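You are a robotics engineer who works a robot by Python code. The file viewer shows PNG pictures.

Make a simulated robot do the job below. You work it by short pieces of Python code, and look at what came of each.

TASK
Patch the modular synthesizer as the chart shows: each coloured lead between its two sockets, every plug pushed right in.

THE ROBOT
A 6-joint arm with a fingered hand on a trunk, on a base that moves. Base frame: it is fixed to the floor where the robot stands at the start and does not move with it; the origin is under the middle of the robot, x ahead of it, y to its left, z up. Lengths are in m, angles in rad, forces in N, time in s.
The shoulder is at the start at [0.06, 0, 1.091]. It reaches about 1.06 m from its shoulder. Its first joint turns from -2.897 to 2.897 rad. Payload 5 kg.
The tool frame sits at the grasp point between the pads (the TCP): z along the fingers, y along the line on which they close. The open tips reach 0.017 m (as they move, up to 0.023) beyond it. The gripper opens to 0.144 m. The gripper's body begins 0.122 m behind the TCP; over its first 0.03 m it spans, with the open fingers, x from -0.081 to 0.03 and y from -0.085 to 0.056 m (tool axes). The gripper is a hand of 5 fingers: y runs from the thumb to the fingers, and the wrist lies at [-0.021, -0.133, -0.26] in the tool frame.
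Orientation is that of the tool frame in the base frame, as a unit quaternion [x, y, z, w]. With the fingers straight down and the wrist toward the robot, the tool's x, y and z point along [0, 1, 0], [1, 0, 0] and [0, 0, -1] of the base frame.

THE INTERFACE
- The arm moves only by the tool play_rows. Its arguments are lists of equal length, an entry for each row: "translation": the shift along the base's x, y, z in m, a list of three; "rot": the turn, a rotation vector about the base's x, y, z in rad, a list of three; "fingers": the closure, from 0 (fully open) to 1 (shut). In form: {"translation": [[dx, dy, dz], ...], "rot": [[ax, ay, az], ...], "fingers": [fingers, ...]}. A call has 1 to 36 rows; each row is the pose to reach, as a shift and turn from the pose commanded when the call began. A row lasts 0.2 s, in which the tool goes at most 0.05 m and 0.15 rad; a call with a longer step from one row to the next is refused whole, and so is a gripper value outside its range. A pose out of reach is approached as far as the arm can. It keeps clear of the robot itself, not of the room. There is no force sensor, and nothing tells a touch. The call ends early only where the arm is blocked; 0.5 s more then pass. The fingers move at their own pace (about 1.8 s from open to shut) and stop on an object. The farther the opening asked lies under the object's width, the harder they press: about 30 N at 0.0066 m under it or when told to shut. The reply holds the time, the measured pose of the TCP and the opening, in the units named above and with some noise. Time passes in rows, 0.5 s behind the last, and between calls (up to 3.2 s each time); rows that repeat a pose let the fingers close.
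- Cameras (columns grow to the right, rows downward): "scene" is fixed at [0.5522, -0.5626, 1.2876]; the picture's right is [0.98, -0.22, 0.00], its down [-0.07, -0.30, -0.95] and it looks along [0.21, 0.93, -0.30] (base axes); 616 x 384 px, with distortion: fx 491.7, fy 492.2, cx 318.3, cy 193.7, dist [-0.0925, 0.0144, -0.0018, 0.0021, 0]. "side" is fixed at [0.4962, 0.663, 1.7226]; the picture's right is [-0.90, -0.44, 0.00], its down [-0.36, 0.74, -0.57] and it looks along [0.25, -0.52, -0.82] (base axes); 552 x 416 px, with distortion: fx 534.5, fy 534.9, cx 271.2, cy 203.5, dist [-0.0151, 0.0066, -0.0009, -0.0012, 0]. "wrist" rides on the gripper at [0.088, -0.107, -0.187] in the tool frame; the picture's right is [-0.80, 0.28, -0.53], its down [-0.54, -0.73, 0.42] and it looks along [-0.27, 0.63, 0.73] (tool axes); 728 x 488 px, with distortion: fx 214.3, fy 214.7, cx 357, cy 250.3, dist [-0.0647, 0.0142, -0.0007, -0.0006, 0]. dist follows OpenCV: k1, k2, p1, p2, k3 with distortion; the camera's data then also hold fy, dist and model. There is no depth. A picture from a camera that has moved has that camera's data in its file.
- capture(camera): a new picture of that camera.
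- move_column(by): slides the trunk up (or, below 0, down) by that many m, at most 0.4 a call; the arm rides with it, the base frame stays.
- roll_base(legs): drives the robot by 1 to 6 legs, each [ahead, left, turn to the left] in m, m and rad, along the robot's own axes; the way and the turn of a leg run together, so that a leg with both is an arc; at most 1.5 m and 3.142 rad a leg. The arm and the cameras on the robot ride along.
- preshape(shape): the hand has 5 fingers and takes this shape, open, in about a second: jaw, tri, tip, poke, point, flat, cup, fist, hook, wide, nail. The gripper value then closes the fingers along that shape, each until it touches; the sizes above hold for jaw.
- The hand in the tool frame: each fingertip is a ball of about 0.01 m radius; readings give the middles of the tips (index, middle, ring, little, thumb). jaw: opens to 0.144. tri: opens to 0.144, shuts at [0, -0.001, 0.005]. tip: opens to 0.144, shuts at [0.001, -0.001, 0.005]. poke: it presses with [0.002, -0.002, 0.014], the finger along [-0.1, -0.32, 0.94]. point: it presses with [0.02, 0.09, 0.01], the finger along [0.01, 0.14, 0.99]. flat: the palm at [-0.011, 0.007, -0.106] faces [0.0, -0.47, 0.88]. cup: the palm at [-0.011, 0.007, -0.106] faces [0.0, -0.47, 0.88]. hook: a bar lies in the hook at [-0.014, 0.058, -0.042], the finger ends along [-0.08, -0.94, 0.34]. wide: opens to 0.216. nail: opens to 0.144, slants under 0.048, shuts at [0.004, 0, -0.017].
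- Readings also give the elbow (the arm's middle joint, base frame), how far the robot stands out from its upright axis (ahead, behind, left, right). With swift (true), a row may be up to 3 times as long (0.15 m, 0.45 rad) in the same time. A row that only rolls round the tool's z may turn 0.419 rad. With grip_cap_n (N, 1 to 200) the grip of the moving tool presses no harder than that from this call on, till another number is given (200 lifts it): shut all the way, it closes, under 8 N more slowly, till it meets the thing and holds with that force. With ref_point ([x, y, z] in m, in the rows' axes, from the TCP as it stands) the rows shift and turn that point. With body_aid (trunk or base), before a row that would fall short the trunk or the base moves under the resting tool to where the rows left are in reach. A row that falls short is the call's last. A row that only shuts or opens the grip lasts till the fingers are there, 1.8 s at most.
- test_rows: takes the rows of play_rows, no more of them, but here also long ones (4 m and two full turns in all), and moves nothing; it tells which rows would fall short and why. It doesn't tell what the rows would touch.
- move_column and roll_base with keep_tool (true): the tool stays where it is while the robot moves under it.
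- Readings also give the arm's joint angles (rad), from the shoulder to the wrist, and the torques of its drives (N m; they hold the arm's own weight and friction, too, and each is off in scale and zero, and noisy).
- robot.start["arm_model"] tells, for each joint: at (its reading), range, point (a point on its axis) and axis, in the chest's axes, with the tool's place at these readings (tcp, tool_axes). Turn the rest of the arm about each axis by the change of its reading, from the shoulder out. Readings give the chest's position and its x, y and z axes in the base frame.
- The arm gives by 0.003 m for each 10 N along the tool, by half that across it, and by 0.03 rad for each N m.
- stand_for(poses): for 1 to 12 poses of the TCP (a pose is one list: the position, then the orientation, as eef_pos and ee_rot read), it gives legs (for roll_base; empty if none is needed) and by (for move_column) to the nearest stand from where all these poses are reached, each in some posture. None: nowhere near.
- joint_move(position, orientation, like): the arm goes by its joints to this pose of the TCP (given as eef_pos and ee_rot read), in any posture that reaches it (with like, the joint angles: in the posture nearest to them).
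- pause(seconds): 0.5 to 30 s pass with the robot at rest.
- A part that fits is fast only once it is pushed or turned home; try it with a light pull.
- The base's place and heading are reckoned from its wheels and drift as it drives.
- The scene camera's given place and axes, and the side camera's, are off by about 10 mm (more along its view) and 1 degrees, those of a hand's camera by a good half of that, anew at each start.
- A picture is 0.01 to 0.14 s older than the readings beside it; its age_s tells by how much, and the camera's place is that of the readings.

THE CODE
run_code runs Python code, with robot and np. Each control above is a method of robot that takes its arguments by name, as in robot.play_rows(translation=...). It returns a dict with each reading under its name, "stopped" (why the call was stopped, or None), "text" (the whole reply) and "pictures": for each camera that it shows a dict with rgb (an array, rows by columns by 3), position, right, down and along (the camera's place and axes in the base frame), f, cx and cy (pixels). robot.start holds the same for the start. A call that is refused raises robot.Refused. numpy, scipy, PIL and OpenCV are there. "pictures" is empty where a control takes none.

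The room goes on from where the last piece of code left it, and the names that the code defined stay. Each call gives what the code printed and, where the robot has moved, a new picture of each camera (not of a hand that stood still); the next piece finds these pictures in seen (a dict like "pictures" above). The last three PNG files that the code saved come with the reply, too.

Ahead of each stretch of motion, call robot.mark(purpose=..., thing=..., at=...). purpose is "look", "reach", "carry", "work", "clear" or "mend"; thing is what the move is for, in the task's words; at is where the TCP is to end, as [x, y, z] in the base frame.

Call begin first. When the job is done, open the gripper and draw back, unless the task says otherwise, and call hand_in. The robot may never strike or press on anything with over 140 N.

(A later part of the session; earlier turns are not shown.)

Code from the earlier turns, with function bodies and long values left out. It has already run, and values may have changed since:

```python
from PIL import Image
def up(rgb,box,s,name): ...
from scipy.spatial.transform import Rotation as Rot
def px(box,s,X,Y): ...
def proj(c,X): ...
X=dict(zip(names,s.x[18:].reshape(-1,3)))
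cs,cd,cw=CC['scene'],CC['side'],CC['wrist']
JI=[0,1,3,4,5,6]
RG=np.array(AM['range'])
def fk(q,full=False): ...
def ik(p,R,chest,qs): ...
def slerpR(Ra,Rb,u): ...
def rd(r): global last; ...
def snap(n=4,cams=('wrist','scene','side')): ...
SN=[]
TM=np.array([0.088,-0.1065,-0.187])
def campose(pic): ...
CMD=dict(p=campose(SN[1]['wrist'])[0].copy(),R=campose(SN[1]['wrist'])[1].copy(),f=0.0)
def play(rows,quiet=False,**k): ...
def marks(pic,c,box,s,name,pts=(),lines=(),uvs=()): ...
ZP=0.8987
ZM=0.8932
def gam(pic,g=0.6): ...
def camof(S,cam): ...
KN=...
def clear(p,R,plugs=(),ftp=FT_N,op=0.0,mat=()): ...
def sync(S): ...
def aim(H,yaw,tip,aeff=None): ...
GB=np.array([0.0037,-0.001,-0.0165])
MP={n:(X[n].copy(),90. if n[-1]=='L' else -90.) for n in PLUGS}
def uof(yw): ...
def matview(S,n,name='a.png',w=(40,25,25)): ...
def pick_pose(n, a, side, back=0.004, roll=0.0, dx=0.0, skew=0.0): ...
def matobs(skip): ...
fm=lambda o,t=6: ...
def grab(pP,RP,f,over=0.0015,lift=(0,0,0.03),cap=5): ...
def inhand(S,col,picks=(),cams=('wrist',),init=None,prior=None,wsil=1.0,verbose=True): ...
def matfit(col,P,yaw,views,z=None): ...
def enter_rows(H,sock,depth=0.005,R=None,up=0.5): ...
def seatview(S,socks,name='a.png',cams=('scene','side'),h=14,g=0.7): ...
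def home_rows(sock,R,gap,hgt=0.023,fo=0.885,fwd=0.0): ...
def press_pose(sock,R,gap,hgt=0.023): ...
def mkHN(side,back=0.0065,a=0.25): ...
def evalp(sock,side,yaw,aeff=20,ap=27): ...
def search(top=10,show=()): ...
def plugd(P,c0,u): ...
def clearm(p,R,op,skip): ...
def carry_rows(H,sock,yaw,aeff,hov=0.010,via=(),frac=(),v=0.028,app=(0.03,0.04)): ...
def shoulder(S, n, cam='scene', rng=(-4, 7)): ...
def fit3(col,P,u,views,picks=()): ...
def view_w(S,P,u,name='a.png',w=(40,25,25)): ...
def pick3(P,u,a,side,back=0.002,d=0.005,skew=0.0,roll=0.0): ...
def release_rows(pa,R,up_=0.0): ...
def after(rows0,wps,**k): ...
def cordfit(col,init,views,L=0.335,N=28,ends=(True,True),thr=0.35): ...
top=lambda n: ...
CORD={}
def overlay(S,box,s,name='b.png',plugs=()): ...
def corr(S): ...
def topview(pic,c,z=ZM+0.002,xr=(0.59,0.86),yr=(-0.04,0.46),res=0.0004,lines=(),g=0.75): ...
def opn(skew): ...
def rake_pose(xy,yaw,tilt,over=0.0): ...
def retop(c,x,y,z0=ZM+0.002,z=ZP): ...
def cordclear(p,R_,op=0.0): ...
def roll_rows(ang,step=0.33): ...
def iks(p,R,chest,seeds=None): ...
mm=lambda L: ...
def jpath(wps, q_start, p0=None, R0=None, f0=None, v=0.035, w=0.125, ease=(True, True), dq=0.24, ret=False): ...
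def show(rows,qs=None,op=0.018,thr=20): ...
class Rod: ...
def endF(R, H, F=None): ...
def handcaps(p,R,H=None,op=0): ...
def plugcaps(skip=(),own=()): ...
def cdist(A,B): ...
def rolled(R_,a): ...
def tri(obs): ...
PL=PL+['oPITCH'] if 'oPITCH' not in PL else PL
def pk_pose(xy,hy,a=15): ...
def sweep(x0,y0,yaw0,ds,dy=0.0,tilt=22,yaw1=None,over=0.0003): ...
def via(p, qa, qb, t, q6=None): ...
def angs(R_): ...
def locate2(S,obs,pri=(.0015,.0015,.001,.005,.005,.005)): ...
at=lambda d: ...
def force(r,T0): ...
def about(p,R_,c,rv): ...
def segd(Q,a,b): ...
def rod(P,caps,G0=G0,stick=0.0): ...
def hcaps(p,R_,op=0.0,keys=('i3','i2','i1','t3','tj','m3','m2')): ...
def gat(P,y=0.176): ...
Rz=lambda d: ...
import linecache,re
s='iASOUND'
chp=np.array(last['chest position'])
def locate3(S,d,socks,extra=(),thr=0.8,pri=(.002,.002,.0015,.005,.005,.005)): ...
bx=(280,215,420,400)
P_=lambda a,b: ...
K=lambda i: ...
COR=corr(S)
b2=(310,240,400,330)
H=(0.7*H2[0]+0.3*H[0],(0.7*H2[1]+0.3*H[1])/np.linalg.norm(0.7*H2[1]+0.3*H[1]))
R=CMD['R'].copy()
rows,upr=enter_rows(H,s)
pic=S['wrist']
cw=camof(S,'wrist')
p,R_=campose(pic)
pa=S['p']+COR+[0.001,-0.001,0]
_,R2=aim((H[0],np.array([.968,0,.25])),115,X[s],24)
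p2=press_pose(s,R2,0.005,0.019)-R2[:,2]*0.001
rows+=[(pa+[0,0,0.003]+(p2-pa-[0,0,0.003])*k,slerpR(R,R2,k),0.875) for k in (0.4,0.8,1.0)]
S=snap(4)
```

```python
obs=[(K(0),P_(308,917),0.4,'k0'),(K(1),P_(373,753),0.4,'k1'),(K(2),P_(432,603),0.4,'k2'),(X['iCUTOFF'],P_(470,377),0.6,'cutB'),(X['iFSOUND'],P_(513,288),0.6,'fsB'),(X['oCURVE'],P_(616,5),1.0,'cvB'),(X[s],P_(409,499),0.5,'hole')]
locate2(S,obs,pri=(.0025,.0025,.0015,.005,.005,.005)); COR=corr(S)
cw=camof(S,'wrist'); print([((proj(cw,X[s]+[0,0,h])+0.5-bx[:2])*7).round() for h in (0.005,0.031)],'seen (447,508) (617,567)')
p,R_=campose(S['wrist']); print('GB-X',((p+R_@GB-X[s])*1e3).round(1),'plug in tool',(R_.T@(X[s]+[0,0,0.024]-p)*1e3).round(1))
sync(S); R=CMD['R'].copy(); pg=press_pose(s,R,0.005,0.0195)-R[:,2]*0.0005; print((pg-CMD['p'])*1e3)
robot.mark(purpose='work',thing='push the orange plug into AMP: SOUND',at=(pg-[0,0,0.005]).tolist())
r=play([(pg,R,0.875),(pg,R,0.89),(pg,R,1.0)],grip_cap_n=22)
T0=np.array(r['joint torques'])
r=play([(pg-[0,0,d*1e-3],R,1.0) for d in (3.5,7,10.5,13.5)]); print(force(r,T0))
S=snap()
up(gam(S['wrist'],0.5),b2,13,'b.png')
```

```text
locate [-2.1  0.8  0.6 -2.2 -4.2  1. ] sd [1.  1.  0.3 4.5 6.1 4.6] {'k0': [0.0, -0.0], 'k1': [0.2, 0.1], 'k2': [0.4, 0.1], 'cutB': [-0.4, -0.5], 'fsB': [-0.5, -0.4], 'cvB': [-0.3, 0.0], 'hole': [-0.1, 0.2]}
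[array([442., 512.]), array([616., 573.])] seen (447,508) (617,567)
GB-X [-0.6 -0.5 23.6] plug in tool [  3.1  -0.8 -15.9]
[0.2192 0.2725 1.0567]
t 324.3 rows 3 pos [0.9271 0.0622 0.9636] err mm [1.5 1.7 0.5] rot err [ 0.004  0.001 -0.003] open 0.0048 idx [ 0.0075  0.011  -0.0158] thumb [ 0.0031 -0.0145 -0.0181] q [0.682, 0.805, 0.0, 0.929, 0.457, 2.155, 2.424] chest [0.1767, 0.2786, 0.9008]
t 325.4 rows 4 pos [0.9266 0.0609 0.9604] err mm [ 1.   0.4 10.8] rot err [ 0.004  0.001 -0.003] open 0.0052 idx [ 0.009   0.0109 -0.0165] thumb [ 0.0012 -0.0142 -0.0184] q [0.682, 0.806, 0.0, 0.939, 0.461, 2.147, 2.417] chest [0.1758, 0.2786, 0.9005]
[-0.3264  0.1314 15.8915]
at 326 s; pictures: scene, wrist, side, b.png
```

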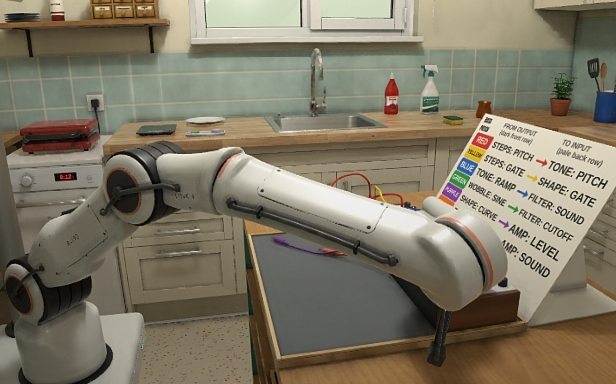

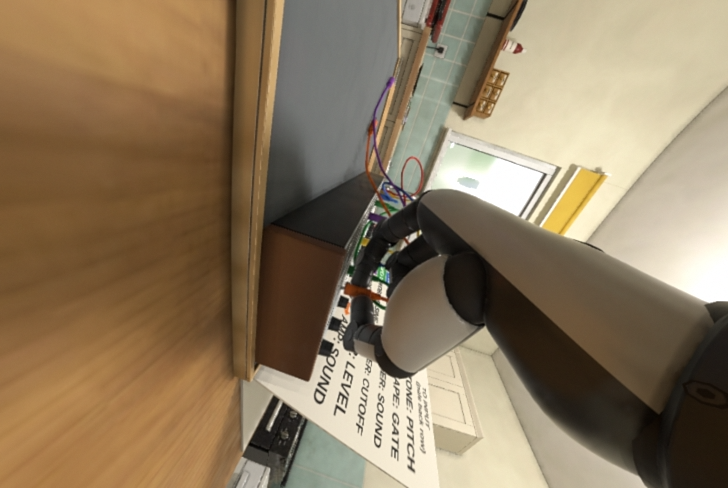

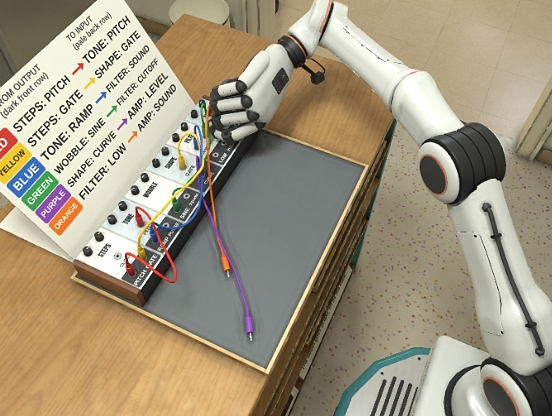

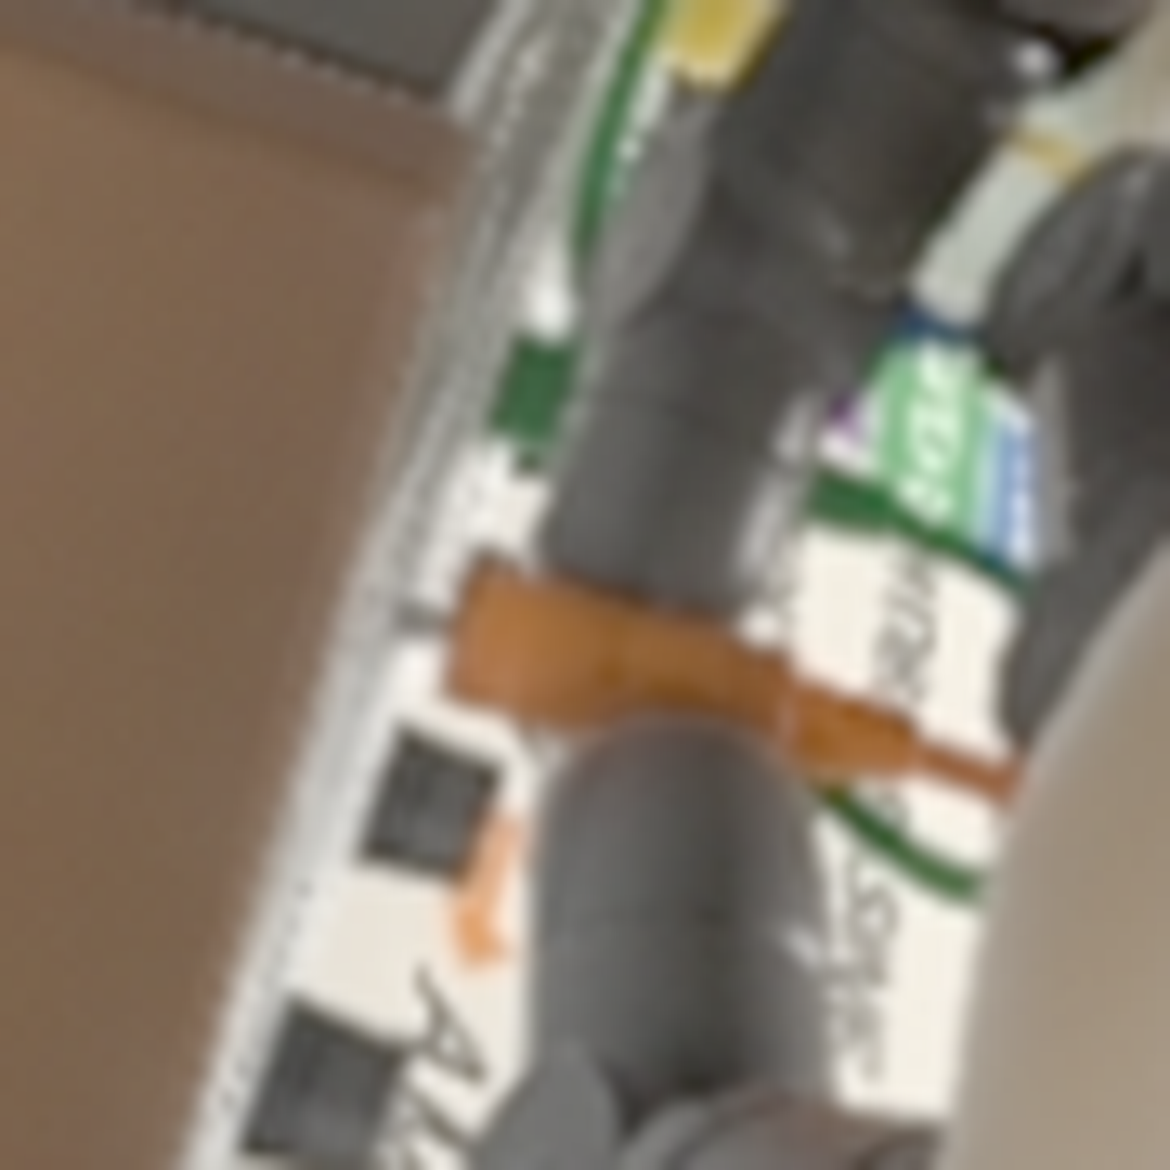

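```python
ty=R[:,1].copy(); p0=CMD['p'].copy()
r=play([(p0-ty*a*1e-3-[0,0,d*1e-3],R,1.0) for a,d in ((1.2,0),(2.4,1),(2.4,2.5))]); print(force(r,T0))
S=snap()
up(gam(S['wrist'],0.5),b2,13,'b.png')
```

```text
t 326.8 rows 3 pos [0.9289 0.0598 0.9555] err mm [2.3 1.5 8.4] rot err [ 0.004  0.004 -0.005] open 0.0056 idx [ 0.0096  0.0117 -0.0161] thumb [ 0.0005 -0.0136 -0.0192] q [0.682, 0.813, 0.0, 0.937, 0.461, 2.147, 2.416] chest [0.1758, 0.2788, 0.9004]
[-1.4822  0.424  13.7653]
at 327 s; pictures: scene, wrist, side, b.png
```

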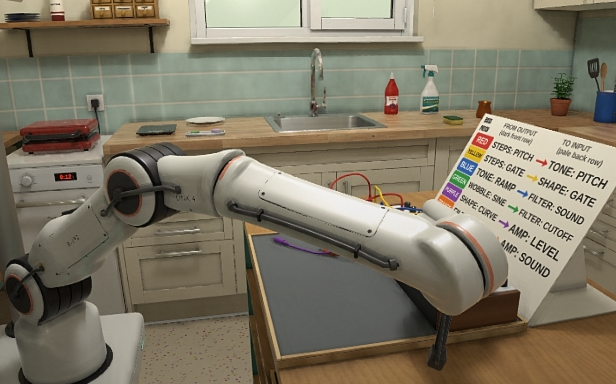

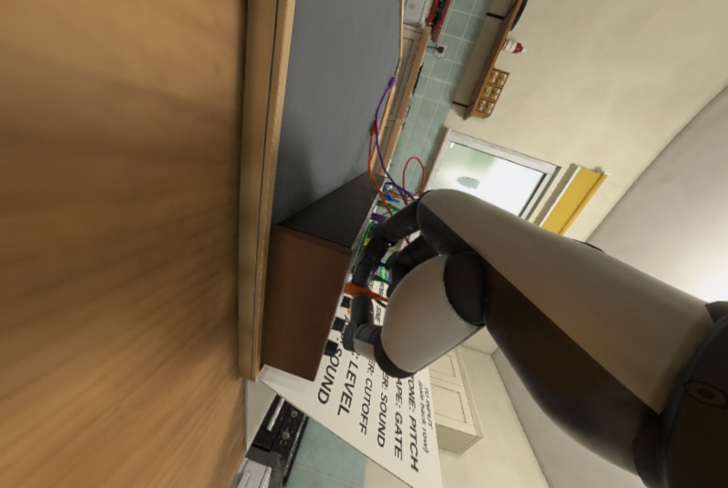

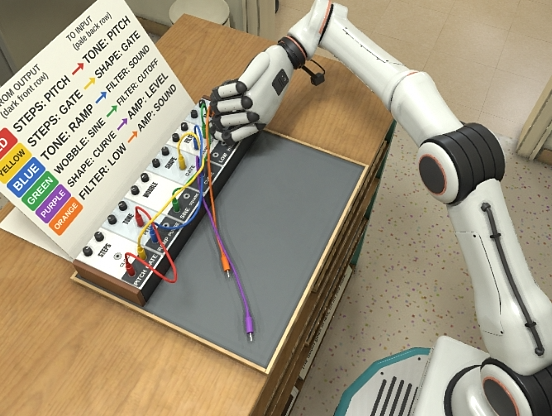

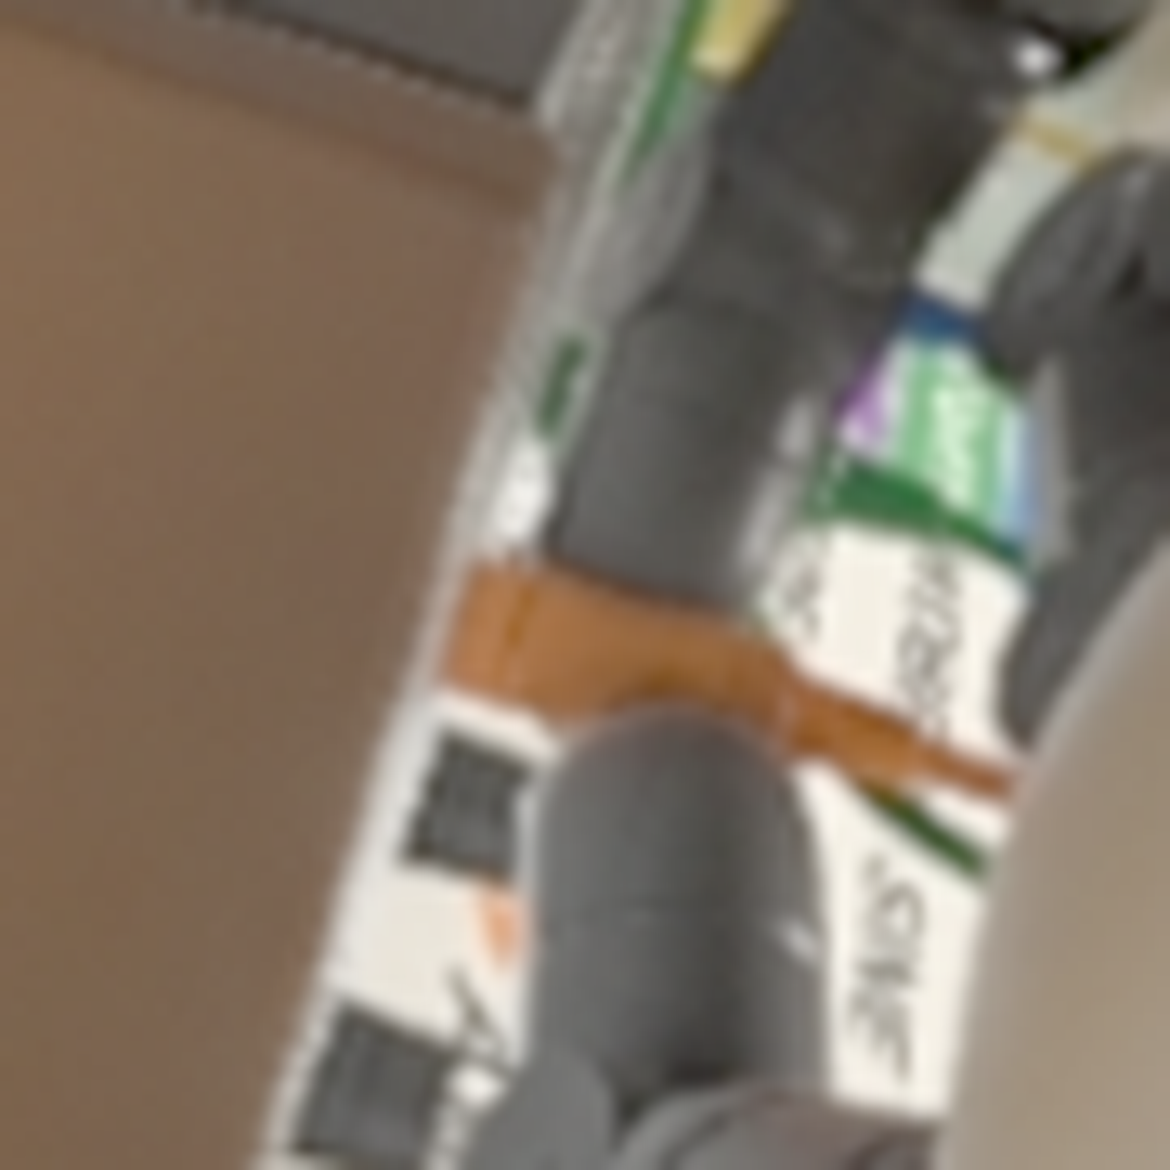

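```python
if s not in PL: PL.append(s)
up(gam(S['side'],0.8),(170,120,300,360),5.5,'a.png'); up(gam(S['scene'],0.7),(255,215,375,275),13,'b.png'); up(gam(S['wrist'],0.6),(340,60,450,240),7,'c.png')
```

```text
at 327 s; pictures: a.png, b.png, c.png
```

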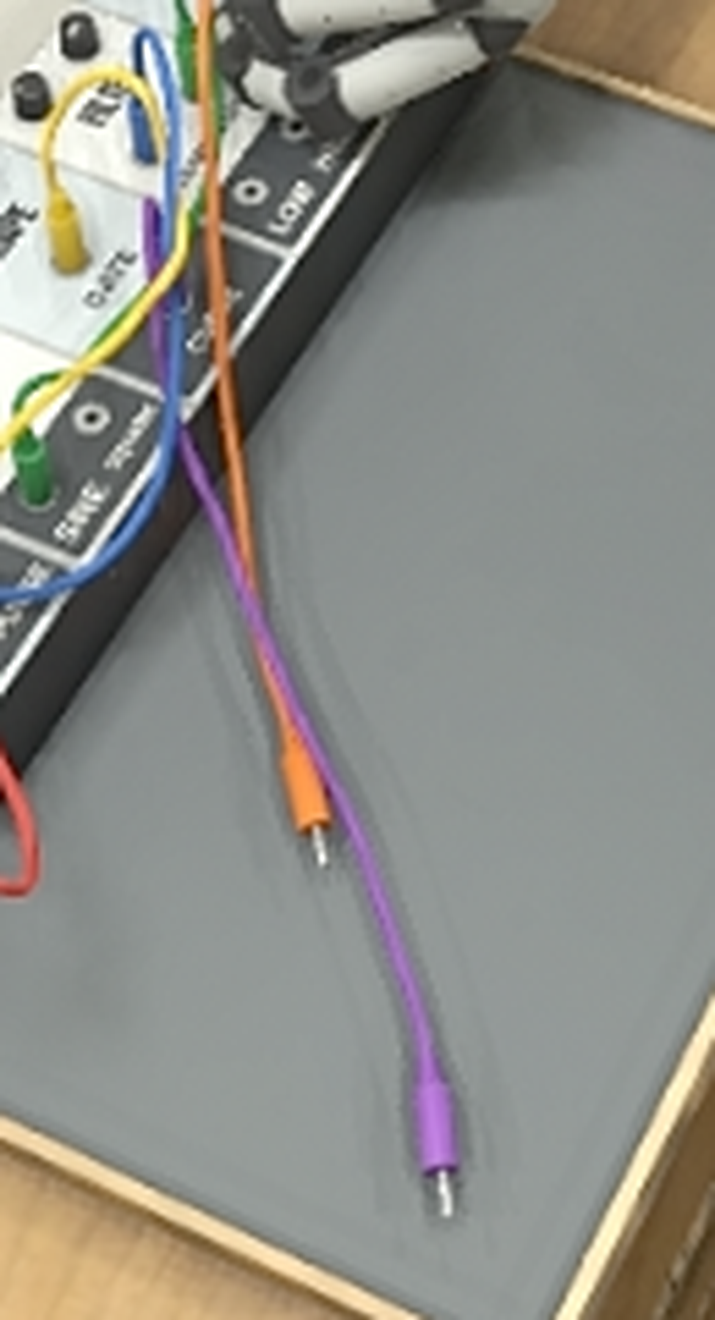

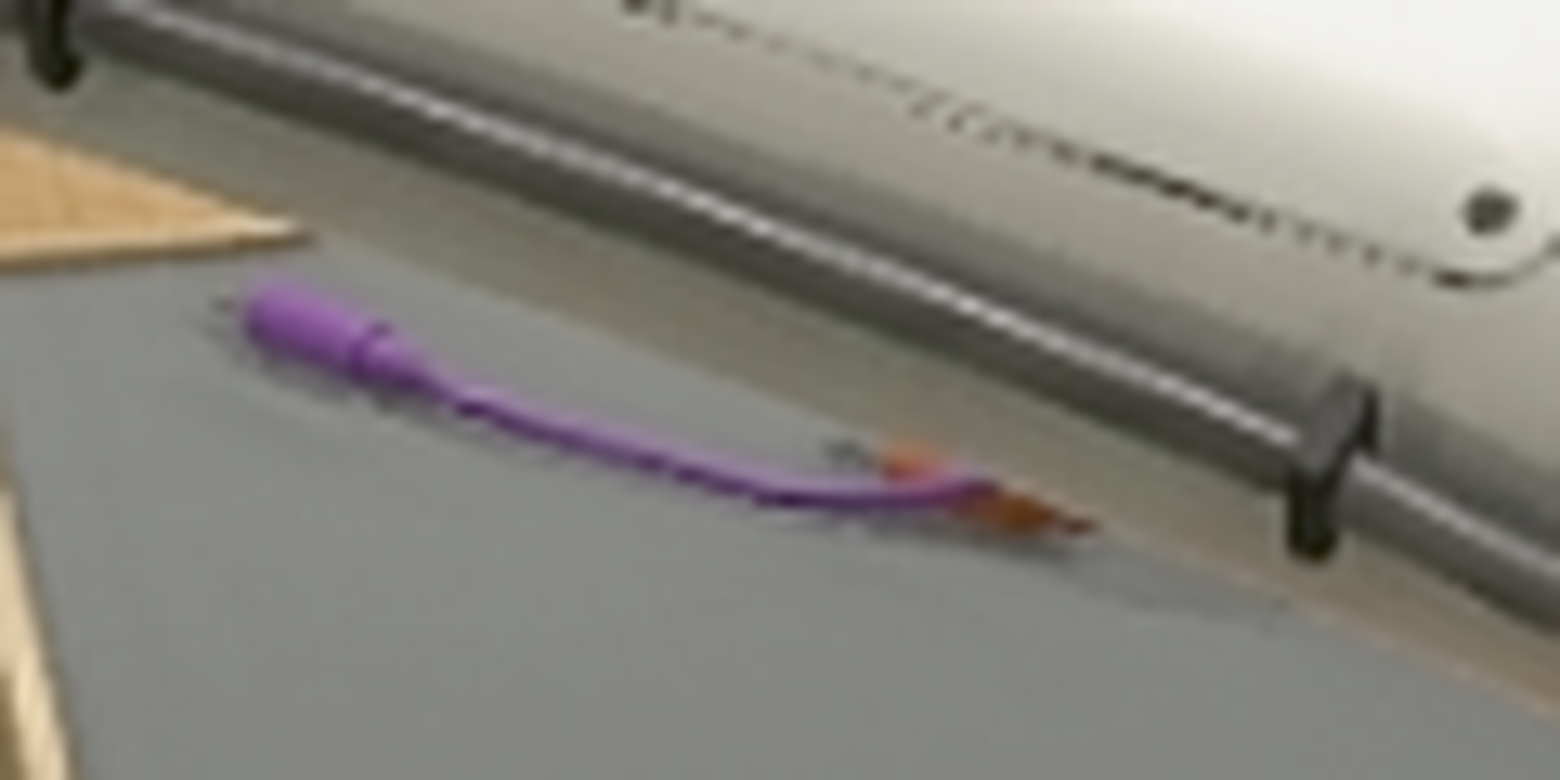

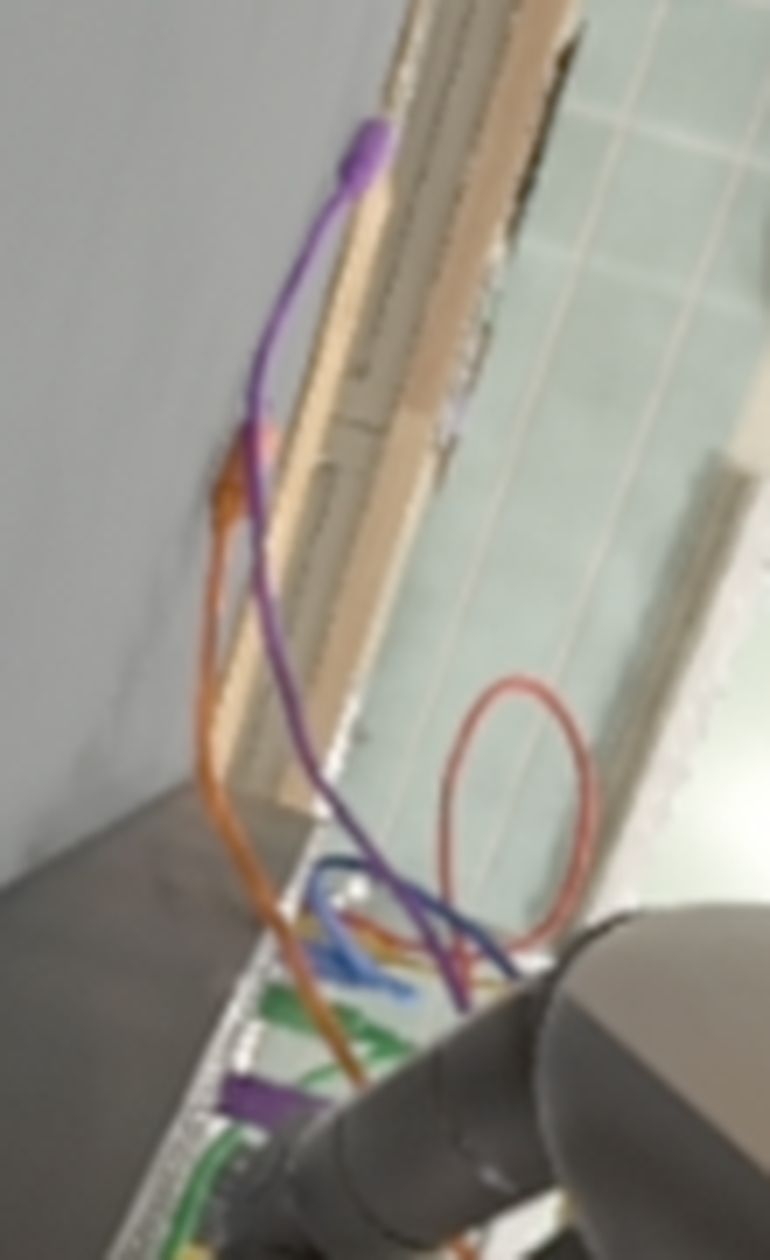

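```python
bs=(170,120); bc=(255,215); Sd=lambda a,b:px(bs,5.5,a,b); Sc=lambda a,b:px(bc,13,a,b)
def fitp(col,tipd,tipc,cd_,cc_):
    T_,e=tri([(cd,Sd(*tipd)),(cs,Sc(*tipc))]); C_,e2=tri([(cd,Sd(*cd_)),(cs,Sc(*cc_))]); print(T_,e,C_,e2)
    u=(T_-C_)/np.linalg.norm(T_-C_); return fit3(col,C_,u,[(S['side'],cd),(S['scene'],cs)],picks=[(cd,.027,Sd(*tipd),0.4)])
PP=fitp('purple',(447,1218),(205,300),(436,1122),(312,328))
PO=fitp('orange',(323,868),(825,445),(305,790),(950,485))
pic=S['wrist']; pic['orig']={k:np.array(pic[k]) for k in('position','right','down','along')}; pic['position']=pic['orig']['position']+COR; cw=camof(S,'wrist')
Wc=lambda a,b:px((340,60),7,a,b)
print(tri([(cd,Sd(436,1122)),(cw,Wc(367,152))]),tri([(cd,Sd(305,790)),(cw,Wc(245,460))]))
views=[(S['side'],cd),(S['wrist'],cw)]
e=PP[0]-PP[1]*0.022
ini=[X['oCURVE']+[0,0,0.035],X['oCURVE']+[-0.004,0.008,0.058],[0.845,0.215,0.99],[0.80,0.255,0.945],[0.75,0.29,0.908],[0.70,0.325,0.90],e]
CORD['purple']=cordfit('purple',ini,views+[(S['scene'],cs)],ends=(True,False))
e=PO[0]-PO[1]*0.022
ini=[X['iASOUND']+[0,0,0.035],X['iASOUND']+[0.002,0.008,0.065],[0.895,0.10,1.005],[0.86,0.16,0.972],[0.82,0.215,0.925],[0.785,0.26,0.902],e]
CORD['orange']=cordfit('orange',ini,views,ends=(True,False))
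print(((CORD['purple']-[0,0,ZM])*1e3).round(0).tolist()); print(((CORD['orange']-[0,0,ZM])*1e3).round(0).tolist())
a=marks(dict(rgb=gam(S['side'],0.8)),cd,(170,80,300,360),4.5,None,lines=[CORD['purple'],CORD['orange']])
b=marks(dict(rgb=gam(S['wrist'],0.6)),cw,(330,60,450,340),4.5,None,lines=[CORD['purple'],CORD['orange']])
Image.fromarray(np.concatenate([a,b],1)).save('a.png')
```

```text
[0.6508 0.4046 0.8967] [0.2, 0.1] [0.6659 0.381  0.9   ] [0.5, 0.4]
centre [0.6664 0.3821 0.898 ] h 4.8 yaw 123.7 pitch 0.3 tip h 5.0 rms 0.067
[0.7371 0.3213 0.8975] [0.2, 0.2] [0.7535 0.3005 0.8986] [1.1, 0.9]
centre [0.7545 0.3016 0.8974] h 4.2 yaw 132.0 pitch 5.4 tip h 6.7 rms 0.117
(array([0.6672, 0.3801, 0.8976]), [0.1, 0.1]) (array([0.7547, 0.3   , 0.8983]), [0.5, 0.6])
purple len 0.302
orange len 0.318
[[871.0, 176.0, 84.0], [867.0, 185.0, 89.0], [861.0, 195.0, 91.0], [854.0, 205.0, 91.0], [847.0, 215.0, 89.0], [841.0, 223.0, 85.0], [835.0, 231.0, 78.0], [829.0, 237.0, 69.0], [823.0, 242.0, 61.0], [816.0, 246.0, 53.0], [809.0, 251.0, 45.0], [801.0, 256.0, 37.0], [794.0, 261.0, 30.0], [786.0, 267.0, 24.0], [777.0, 273.0, 19.0], [769.0, 279.0, 15.0], [760.0, 285.0, 11.0], [752.0, 291.0, 8.0], [744.0, 297.0, 5.0], [736.0, 304.0, 2.0], [728.0, 311.0, 1.0], [720.0, 318.0, 1.0], [713.0, 326.0, 1.0], [706.0, 333.0, 2.0], [698.0, 341.0, 2.0], [691.0, 348.0, 2.0], [685.0, 356.0, 3.0], [678.0, 364.0, 5.0]]
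[[912.0, 53.0, 84.0], [915.0, 58.0, 74.0], [915.0, 68.0, 70.0], [912.0, 79.0, 70.0], [907.0, 89.0, 74.0], [901.0, 98.0, 80.0], [895.0, 107.0, 86.0], [889.0, 115.0, 92.0], [883.0, 124.0, 96.0], [877.0, 134.0, 97.0], [870.0, 144.0, 95.0], [865.0, 153.0, 89.0], [861.0, 161.0, 81.0], [856.0, 168.0, 73.0], [852.0, 176.0, 65.0], [847.0, 184.0, 58.0], [841.0, 192.0, 51.0], [836.0, 200.0, 45.0], [831.0, 208.0, 38.0], [825.0, 217.0, 32.0], [819.0, 225.0, 27.0], [813.0, 234.0, 23.0], [806.0, 243.0, 19.0], [800.0, 252.0, 16.0], [793.0, 262.0, 13.0], [785.0, 270.0, 10.0], [777.0, 278.0, 7.0], [769.0, 285.0, 2.0]]
at 327 s; pictures: a.png
```

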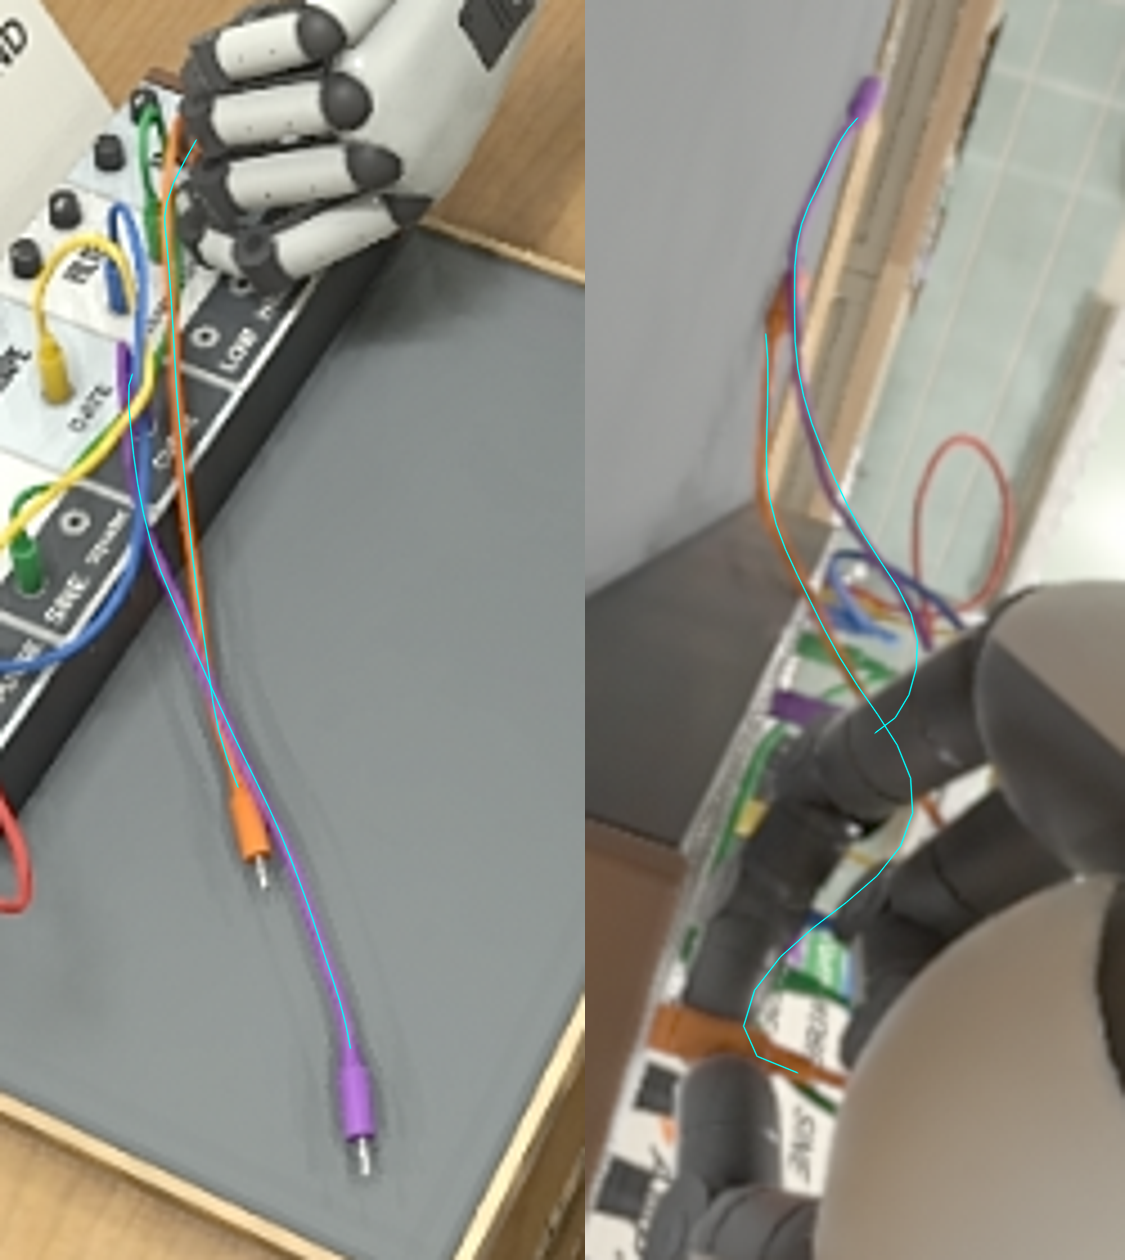

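```python
MP['purpleL']=(np.array([0.6666,0.3815,ZP]),123.7); MP['orangeL']=(np.array([0.7545,0.3012,ZP]),132.0)
print(RG[JI].round(2).tolist())
chp=np.array(last['chest position'])
def allik(p_,R_):
    out=[]
    for q5 in (-2.5,-1,0.5,2.3):
        for q6 in (1.6,-1.6):
            for q7 in (-2,0,2):
                q,e=ik(p_,R_,chp,[0.3,0.2,0,1.5,q5,q6,q7])
                if e<1e-4 and q[3]>0 and not any(np.abs(q-o).max()<0.05 for o in out): out.append(q)
    return out
for sk in (-20,0,14,28):
    pP,RP=pick_pose('purpleL',15,1,0.0056,0,0,sk)
    print(sk,angs(RP),fm(clearm(pP,RP,0.02,'purpleL'),15),fm(cordclear(pP,RP,0.02),15),(pP+RP@TM).round(3),[q[JI].round(2).tolist() for q in allik(pP,RP)])
H0=(np.array([.0065,-.0019,-.009]),np.array([.968,0,.25]))
for yaw in (100,106,112,118):
    p_,R_=aim(H0,yaw,X['iLEVEL']+[0,0,-0.014],20); p2=press_pose('iLEVEL',R_,0.005,0.019)
    print(yaw,{k:(float(v[0]),v[1]) for k,v in clear(p_,R_,PL).items() if v[0]<20},clear(p2,R_,PL,op=0.009)['iASOUND'],[q[JI].round(2).tolist() for q in allik(p_,R_)])
for sk in (-20,0,20):
    pP,RP=pick_pose('orangeL',15,1,0.0056,0,0,sk)
    print('orange',sk,angs(RP),fm(clearm(pP,RP,0.02,'orangeL'),25),fm(cordclear(pP,RP,0.02),25),[q[JI].round(2).tolist() for q in allik(pP,RP)])
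for yaw in (80,90,100,110):
    p_,R_=aim(H0,yaw,X['oLOW']+[0,0,-0.014],20); p2=press_pose('oLOW',R_,0.005,0.019)
    print('oLOW',yaw,{k:(float(v[0]),v[1]) for k,v in clear(p2,R_,PL,op=0.009).items() if v[0]<20},[q[JI].round(2).tolist() for q in allik(p_,R_)])
import linecache
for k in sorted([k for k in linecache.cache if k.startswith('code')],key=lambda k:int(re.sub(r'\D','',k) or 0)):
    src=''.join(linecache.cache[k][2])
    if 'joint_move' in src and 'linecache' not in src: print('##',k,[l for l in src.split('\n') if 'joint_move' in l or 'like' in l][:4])
```

```text
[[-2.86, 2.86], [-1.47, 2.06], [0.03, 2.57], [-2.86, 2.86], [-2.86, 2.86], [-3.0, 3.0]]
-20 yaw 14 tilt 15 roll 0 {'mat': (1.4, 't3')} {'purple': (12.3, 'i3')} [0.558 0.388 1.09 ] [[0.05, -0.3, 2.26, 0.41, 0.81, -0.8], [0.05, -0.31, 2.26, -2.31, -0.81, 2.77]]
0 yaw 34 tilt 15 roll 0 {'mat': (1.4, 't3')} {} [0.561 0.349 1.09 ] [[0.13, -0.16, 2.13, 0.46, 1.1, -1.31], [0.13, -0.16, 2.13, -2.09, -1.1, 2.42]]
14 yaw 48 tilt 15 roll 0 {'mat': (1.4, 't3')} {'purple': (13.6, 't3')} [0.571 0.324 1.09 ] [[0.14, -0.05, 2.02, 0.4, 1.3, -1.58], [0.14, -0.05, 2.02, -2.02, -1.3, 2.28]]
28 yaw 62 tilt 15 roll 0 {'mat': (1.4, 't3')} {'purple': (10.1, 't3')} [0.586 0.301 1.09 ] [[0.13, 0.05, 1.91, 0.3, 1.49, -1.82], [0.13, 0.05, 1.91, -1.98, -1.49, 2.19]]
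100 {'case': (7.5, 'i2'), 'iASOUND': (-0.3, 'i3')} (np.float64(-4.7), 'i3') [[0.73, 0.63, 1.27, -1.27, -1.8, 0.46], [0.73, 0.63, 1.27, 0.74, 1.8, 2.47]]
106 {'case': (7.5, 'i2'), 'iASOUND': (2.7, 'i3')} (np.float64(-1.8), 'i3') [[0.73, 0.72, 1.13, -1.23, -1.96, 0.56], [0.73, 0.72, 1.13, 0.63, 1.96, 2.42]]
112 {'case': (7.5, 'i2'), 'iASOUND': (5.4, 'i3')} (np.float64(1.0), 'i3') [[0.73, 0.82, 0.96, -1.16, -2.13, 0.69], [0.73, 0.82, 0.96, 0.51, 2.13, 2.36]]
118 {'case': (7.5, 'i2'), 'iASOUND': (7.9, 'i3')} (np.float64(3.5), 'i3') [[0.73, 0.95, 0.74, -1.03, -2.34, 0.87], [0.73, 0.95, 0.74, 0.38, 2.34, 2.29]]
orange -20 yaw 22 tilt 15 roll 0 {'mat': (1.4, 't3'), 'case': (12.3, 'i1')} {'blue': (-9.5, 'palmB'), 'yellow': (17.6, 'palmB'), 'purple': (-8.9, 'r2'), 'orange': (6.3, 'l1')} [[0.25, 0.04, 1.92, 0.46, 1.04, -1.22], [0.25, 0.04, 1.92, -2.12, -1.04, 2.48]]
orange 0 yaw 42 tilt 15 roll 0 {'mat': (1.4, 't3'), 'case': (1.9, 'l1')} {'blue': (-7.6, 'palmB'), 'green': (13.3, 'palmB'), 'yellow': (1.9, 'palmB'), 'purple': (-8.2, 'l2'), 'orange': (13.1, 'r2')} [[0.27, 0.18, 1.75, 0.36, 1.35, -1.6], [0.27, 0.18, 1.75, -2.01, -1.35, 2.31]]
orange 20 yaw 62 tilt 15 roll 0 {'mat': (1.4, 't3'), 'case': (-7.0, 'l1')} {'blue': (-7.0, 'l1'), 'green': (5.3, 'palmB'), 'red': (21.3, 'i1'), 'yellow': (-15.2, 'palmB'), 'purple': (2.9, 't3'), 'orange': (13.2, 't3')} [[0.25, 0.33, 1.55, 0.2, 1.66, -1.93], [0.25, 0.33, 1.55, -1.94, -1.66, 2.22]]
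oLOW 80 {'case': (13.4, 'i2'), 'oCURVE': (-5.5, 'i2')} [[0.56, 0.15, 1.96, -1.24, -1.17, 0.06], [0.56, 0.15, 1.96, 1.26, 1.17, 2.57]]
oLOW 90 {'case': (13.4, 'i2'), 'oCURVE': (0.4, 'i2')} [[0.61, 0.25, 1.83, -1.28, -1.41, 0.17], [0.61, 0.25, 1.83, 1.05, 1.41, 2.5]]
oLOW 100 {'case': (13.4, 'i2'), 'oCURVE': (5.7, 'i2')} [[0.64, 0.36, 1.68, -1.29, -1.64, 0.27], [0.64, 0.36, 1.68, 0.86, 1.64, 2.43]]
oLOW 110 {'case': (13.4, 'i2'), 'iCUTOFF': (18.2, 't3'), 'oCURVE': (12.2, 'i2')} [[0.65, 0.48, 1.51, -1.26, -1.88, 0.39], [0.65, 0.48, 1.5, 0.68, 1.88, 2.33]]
at 327 s; pictures: none, as the robot has not moved
```

```python
keys=sorted([k for k in linecache.cache if k.startswith('code')],key=lambda k:int(re.sub(r'\D','',k) or 0)); print(len(keys),keys[:3])
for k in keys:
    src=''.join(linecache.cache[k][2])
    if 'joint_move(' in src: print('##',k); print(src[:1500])
```

```text
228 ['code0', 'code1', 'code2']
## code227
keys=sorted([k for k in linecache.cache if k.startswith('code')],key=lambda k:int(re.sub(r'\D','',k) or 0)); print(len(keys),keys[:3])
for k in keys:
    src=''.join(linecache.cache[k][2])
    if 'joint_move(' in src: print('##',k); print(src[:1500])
at 327 s; pictures: none, as the robot has not moved
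```

```python
n=0
for k in keys[100:200]:
    src=''.join(linecache.cache[k][2])
    if ('jpath' in src or 'singul' in src) and re.search(r'-1\.[0-9]+,\s*-?[0-9.]+\]|-2\.[0-9]+,',src) and 'getsource' not in src:
        print('##',k); print(src[:1300]); n+=1
        if n>7: break
print([ (i,round(S_['r']['clock']),np.array(S_['r']['joint angles'])[JI].round(1).tolist()) for i,S_ in enumerate(SN) if i>0 and np.sign(S_['r']['joint angles'][5])!=np.sign(SN[i-1]['r']['joint angles'][5])])
```

```text
[]
at 327 s; pictures: none, as the robot has not moved
```

```python
print(len(SN),[np.array(S_['r']['joint angles'])[JI].round(1).tolist() for S_ in SN[::6]])
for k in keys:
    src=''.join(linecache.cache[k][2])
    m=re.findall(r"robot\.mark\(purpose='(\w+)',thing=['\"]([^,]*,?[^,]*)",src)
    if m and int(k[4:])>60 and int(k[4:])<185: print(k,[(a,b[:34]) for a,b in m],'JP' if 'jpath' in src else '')
```

```text
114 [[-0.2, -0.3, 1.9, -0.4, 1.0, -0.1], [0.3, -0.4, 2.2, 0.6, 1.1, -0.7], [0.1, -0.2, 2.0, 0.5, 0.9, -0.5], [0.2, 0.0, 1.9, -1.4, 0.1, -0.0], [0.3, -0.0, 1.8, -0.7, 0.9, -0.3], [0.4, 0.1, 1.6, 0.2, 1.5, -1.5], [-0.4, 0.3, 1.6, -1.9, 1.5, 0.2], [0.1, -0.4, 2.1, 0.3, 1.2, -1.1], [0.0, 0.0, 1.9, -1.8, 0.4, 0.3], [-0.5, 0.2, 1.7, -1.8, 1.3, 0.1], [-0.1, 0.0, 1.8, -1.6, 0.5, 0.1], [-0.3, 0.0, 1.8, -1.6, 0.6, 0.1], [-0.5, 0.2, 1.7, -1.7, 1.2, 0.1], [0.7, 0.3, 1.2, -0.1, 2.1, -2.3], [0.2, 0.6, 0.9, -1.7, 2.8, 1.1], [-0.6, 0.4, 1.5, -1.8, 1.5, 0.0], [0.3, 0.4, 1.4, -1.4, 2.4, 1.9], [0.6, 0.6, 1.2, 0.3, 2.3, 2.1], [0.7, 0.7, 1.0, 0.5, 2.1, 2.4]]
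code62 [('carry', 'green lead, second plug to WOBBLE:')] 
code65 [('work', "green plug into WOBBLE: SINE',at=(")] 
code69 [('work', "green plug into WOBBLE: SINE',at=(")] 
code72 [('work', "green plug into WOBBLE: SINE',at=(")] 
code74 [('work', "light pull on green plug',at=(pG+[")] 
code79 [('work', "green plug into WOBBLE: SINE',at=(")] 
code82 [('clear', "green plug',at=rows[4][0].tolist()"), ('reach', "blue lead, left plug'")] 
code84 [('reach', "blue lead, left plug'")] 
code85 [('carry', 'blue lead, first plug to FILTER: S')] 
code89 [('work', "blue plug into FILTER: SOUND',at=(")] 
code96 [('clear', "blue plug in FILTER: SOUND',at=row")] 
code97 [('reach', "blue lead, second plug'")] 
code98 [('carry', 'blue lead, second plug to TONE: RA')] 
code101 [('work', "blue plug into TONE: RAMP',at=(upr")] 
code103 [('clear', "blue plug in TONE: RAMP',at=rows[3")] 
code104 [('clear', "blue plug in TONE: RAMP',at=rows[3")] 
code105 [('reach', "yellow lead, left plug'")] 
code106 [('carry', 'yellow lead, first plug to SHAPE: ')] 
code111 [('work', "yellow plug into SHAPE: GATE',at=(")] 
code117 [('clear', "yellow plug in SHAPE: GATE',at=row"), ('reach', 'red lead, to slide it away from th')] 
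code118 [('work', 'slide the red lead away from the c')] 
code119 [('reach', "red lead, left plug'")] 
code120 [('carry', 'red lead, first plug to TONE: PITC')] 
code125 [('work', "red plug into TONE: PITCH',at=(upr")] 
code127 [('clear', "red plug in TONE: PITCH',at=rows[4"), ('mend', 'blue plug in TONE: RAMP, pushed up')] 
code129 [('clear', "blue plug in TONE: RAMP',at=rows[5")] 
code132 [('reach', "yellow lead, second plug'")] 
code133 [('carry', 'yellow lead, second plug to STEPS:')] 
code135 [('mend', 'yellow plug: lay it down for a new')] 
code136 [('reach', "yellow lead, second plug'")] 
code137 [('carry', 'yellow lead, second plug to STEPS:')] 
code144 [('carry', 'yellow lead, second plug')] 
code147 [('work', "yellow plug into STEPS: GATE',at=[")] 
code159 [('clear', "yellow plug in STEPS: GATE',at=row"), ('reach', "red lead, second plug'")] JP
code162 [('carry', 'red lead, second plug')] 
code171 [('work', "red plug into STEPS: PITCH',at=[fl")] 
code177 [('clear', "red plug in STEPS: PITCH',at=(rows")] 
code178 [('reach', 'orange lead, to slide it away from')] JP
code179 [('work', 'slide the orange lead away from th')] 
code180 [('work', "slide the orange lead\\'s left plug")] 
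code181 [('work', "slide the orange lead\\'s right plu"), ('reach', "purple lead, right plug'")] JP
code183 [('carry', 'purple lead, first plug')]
at 327 s; pictures: none, as the robot has not moved
```

```python
pa=0.5*(campose(S['wrist'])[0]-COR+S['p'])+COR; R=CMD['R'].copy(); print(pa,CMD['p'])
pP,RP=pick_pose('purpleL',15,1,0.0056,0,0,0); fP=0.86
def jline(qa,qb,n=21,pr=True):
    for t in np.linspace(0,1,n):
        q=qa*(1-t)+qb*t; p_,R_=fk(q); p_=p_+chp
        print(round(t,2),p_.round(3),angs(R_),'cam',(p_+R_@TM).round(2),'wr',(p_+R_@[-0.021,-0.133,-0.26]).round(2),fm(cordclear(p_,R_,0.018),25),fm(clear(p_,R_,PL,op=0.018),30))
e1=pa+[0,0,0.011]-R[:,2]*0.075+[0,0,0.01]
qa,_=ik(e1,R,chp,last['joint angles']); hov=pP+[0,0,0.06]; qb,_=ik(hov,RP,chp,[0.13,-0.16,0,2.13,-2.09,-1.1,2.42]); print(qa.round(2),qb.round(2))
jline(qa,qb)
```

```text
[0.9269 0.0601 0.9567] [0.9266 0.0583 0.9471]
[0.77 0.69 0.   1.01 0.34 2.32 2.31] [ 0.13 -0.2   0.    2.02 -2.11 -1.23  2.59]
0.0 [0.865 0.031 1.008] yaw 115 tilt -66 roll 0 cam [ 0.72 -0.15  1.  ] wr [ 0.71 -0.19  1.13] {} {}
0.05 [0.86  0.018 0.959] yaw 117 tilt -57 roll -11 cam [ 0.72 -0.16  1.01] wr [ 0.72 -0.16  1.14] {} {'case': (9.8, 'i3')}
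0.1 [ 0.852 -0.006  0.922] yaw 121 tilt -48 roll -23 cam [ 0.72 -0.17  1.02] wr [ 0.72 -0.14  1.15] {} {'mat': (11.5, 'i2'), 'case': (4.6, 'i3')}
0.15 [ 0.844 -0.038  0.899] yaw 129 tilt -37 roll -34 cam [ 0.72 -0.18  1.04] wr [ 0.73 -0.12  1.16] {} {'mat': (-15.7, 'i2'), 'case': (19.4, 'r2')}
0.2 [ 0.839 -0.074  0.893] yaw 142 tilt -23 roll -43 cam [ 0.73 -0.18  1.07] wr [ 0.73 -0.09  1.16] {} {'mat': (-26.3, 'i2'), 'case': (28.0, 'l2')}
0.25 [ 0.84  -0.108  0.902] yaw 160 tilt -5 roll -50 cam [ 0.74 -0.18  1.1 ] wr [ 0.73 -0.07  1.17] {} {'mat': (-20.2, 'i2')}
0.3 [ 0.848 -0.136  0.924] yaw -177 tilt 17 roll -53 cam [ 0.75 -0.17  1.13] wr [ 0.73 -0.05  1.18] {} {'mat': (1.2, 'i2')}
0.35 [ 0.862 -0.153  0.957] yaw -154 tilt 38 roll -50 cam [ 0.77 -0.15  1.17] wr [ 0.73 -0.02  1.18] {} {}
0.4 [ 0.883 -0.156  0.996] yaw -134 tilt 54 roll -43 cam [ 0.78 -0.12  1.2 ] wr [0.73 0.   1.19] {} {}
0.45 [ 0.907 -0.143  1.038] yaw -119 tilt 64 roll -34 cam [ 0.79 -0.08  1.23] wr [0.72 0.02 1.19] {} {}
0.5 [ 0.932 -0.113  1.077] yaw -106 tilt 70 roll -23 cam [ 0.8  -0.04  1.26] wr [0.72 0.05 1.2 ] {} {}
0.55 [ 0.955 -0.067  1.111] yaw -94 tilt 72 roll -12 cam [0.81 0.02 1.27] wr [0.71 0.07 1.2 ] {} {}
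0.6 [ 0.97  -0.008  1.134] yaw -83 tilt 72 roll -2 cam [0.81 0.07 1.28] wr [0.7  0.09 1.2 ] {} {}
0.65 [0.976 0.061 1.145] yaw -70 tilt 69 roll 7 cam [0.8  0.13 1.28] wr [0.69 0.11 1.2 ] {} {}
0.7 [0.97  0.134 1.143] yaw -57 tilt 63 roll 15 cam [0.78 0.19 1.27] wr [0.68 0.13 1.2 ] {} {}
0.75 [0.95  0.206 1.128] yaw -41 tilt 55 roll 21 cam [0.76 0.24 1.26] wr [0.67 0.15 1.2 ] {} {}
0.8 [0.915 0.271 1.101] yaw -25 tilt 46 roll 23 cam [0.73 0.28 1.24] wr [0.66 0.17 1.2 ] {} {}
0.85 [0.867 0.325 1.066] yaw -8 tilt 36 roll 22 cam [0.69 0.31 1.22] wr [0.65 0.18 1.2 ] {} {}
0.9 [0.808 0.361 1.025] yaw 8 tilt 27 roll 17 cam [0.65 0.33 1.19] wr [0.64 0.2  1.2 ] {} {}
0.95 [0.741 0.38  0.984] yaw 21 tilt 20 roll 10 cam [0.6  0.35 1.17] wr [0.62 0.22 1.2 ] {'red': (10.2, 'i2')} {}
1.0 [0.67  0.378 0.947] yaw 34 tilt 15 roll 0 cam [0.56 0.35 1.15] wr [0.61 0.23 1.19] {} {}
at 327 s; pictures: none, as the robot has not moved
```

```python
am=robot.start['arm_model']; print(np.round(am['point'],3).tolist(),np.round(am['axis'],2).tolist(),np.round(am['at'],2))
def jpts(q):
    Pn=np.array(am['point'],float); A=np.array(am['axis'],float); at=np.array(am['at']); Rr=np.eye(3); t=np.zeros(3); out=[]
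    for j in range(len(at)):
        pj=Rr@Pn[j]+t; aj=Rr@A[j]; out.append((pj+chp,aj))
        if np.linalg.norm(aj)>0:
            Q=Rot.from_rotvec(aj*(q[j]-at[j])).as_matrix(); Rr=Q@Rr; t=Q@(t-pj)+pj
    return out
for q in ([0.73,0.95,0,0.74,0.38,2.34,2.29],[0.73,0.95,0,0.74,-1.03,-2.34,0.87],[0.65,0.48,0,1.51,-1.26,-1.88,0.39],[0.13,-0.16,0,2.13,-2.09,-1.1,2.42]):
    print(q,[(a.round(3).tolist(),b.round(1).tolist()) for a,b in jpts(q)[3:]])
```

```text
[[0.06, -0.0, -0.171], [0.06, -0.001, 0.0], [0.028, -0.006, 0.102], [-0.008, -0.012, 0.35], [0.124, 0.01, 0.38], [0.399, 0.054, 0.361], [0.441, 0.054, 0.305]] [[0.0, 0.0, -1.0], [-0.16, 0.99, 0.0], [0.0, 0.0, 0.0], [-0.16, 0.99, 0.0], [0.98, 0.16, -0.07], [0.34, 0.86, -0.37], [0.6, 0.0, -0.8]] [-0.16 -0.3   0.    1.94 -0.4   1.01 -0.06]
[0.73, 0.95, 0, 0.74, 0.38, 2.34, 2.29] [([0.467, 0.071, 1.075], [0.7, 0.7, 0.0]), ([0.567, -0.019, 1.098], [0.7, -0.7, -0.1]), ([0.774, -0.204, 1.065], [0.9, 0.2, 0.3]), ([0.8, -0.142, 1.046], [0.4, 0.9, -0.3])]
[0.73, 0.95, 0, 0.74, -1.03, -2.34, 0.87] [([0.467, 0.071, 1.075], [0.7, 0.7, 0.0]), ([0.567, -0.019, 1.098], [0.7, -0.7, -0.1]), ([0.774, -0.204, 1.065], [0.6, 0.1, -0.8]), ([0.8, -0.142, 1.046], [0.4, 0.9, -0.3])]
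[0.65, 0.48, 0, 1.51, -1.26, -1.88, 0.39] [([0.393, 0.158, 1.196], [0.6, 0.8, 0.0]), ([0.501, 0.076, 1.179], [0.7, -0.6, -0.4]), ([0.704, -0.078, 1.065], [0.3, 0.1, -1.0]), ([0.739, -0.021, 1.046], [0.5, 0.8, -0.3])]
[0.13, -0.16, 0, 2.13, -2.09, -1.1, 2.42] [([0.218, 0.28, 1.256], [0.1, 1.0, 0.0]), ([0.353, 0.263, 1.241], [0.9, -0.1, -0.4]), ([0.608, 0.23, 1.133], [0.1, -0.4, -0.9]), ([0.635, 0.265, 1.079], [0.4, 0.5, -0.8])]
at 327 s; pictures: none, as the robot has not moved
```

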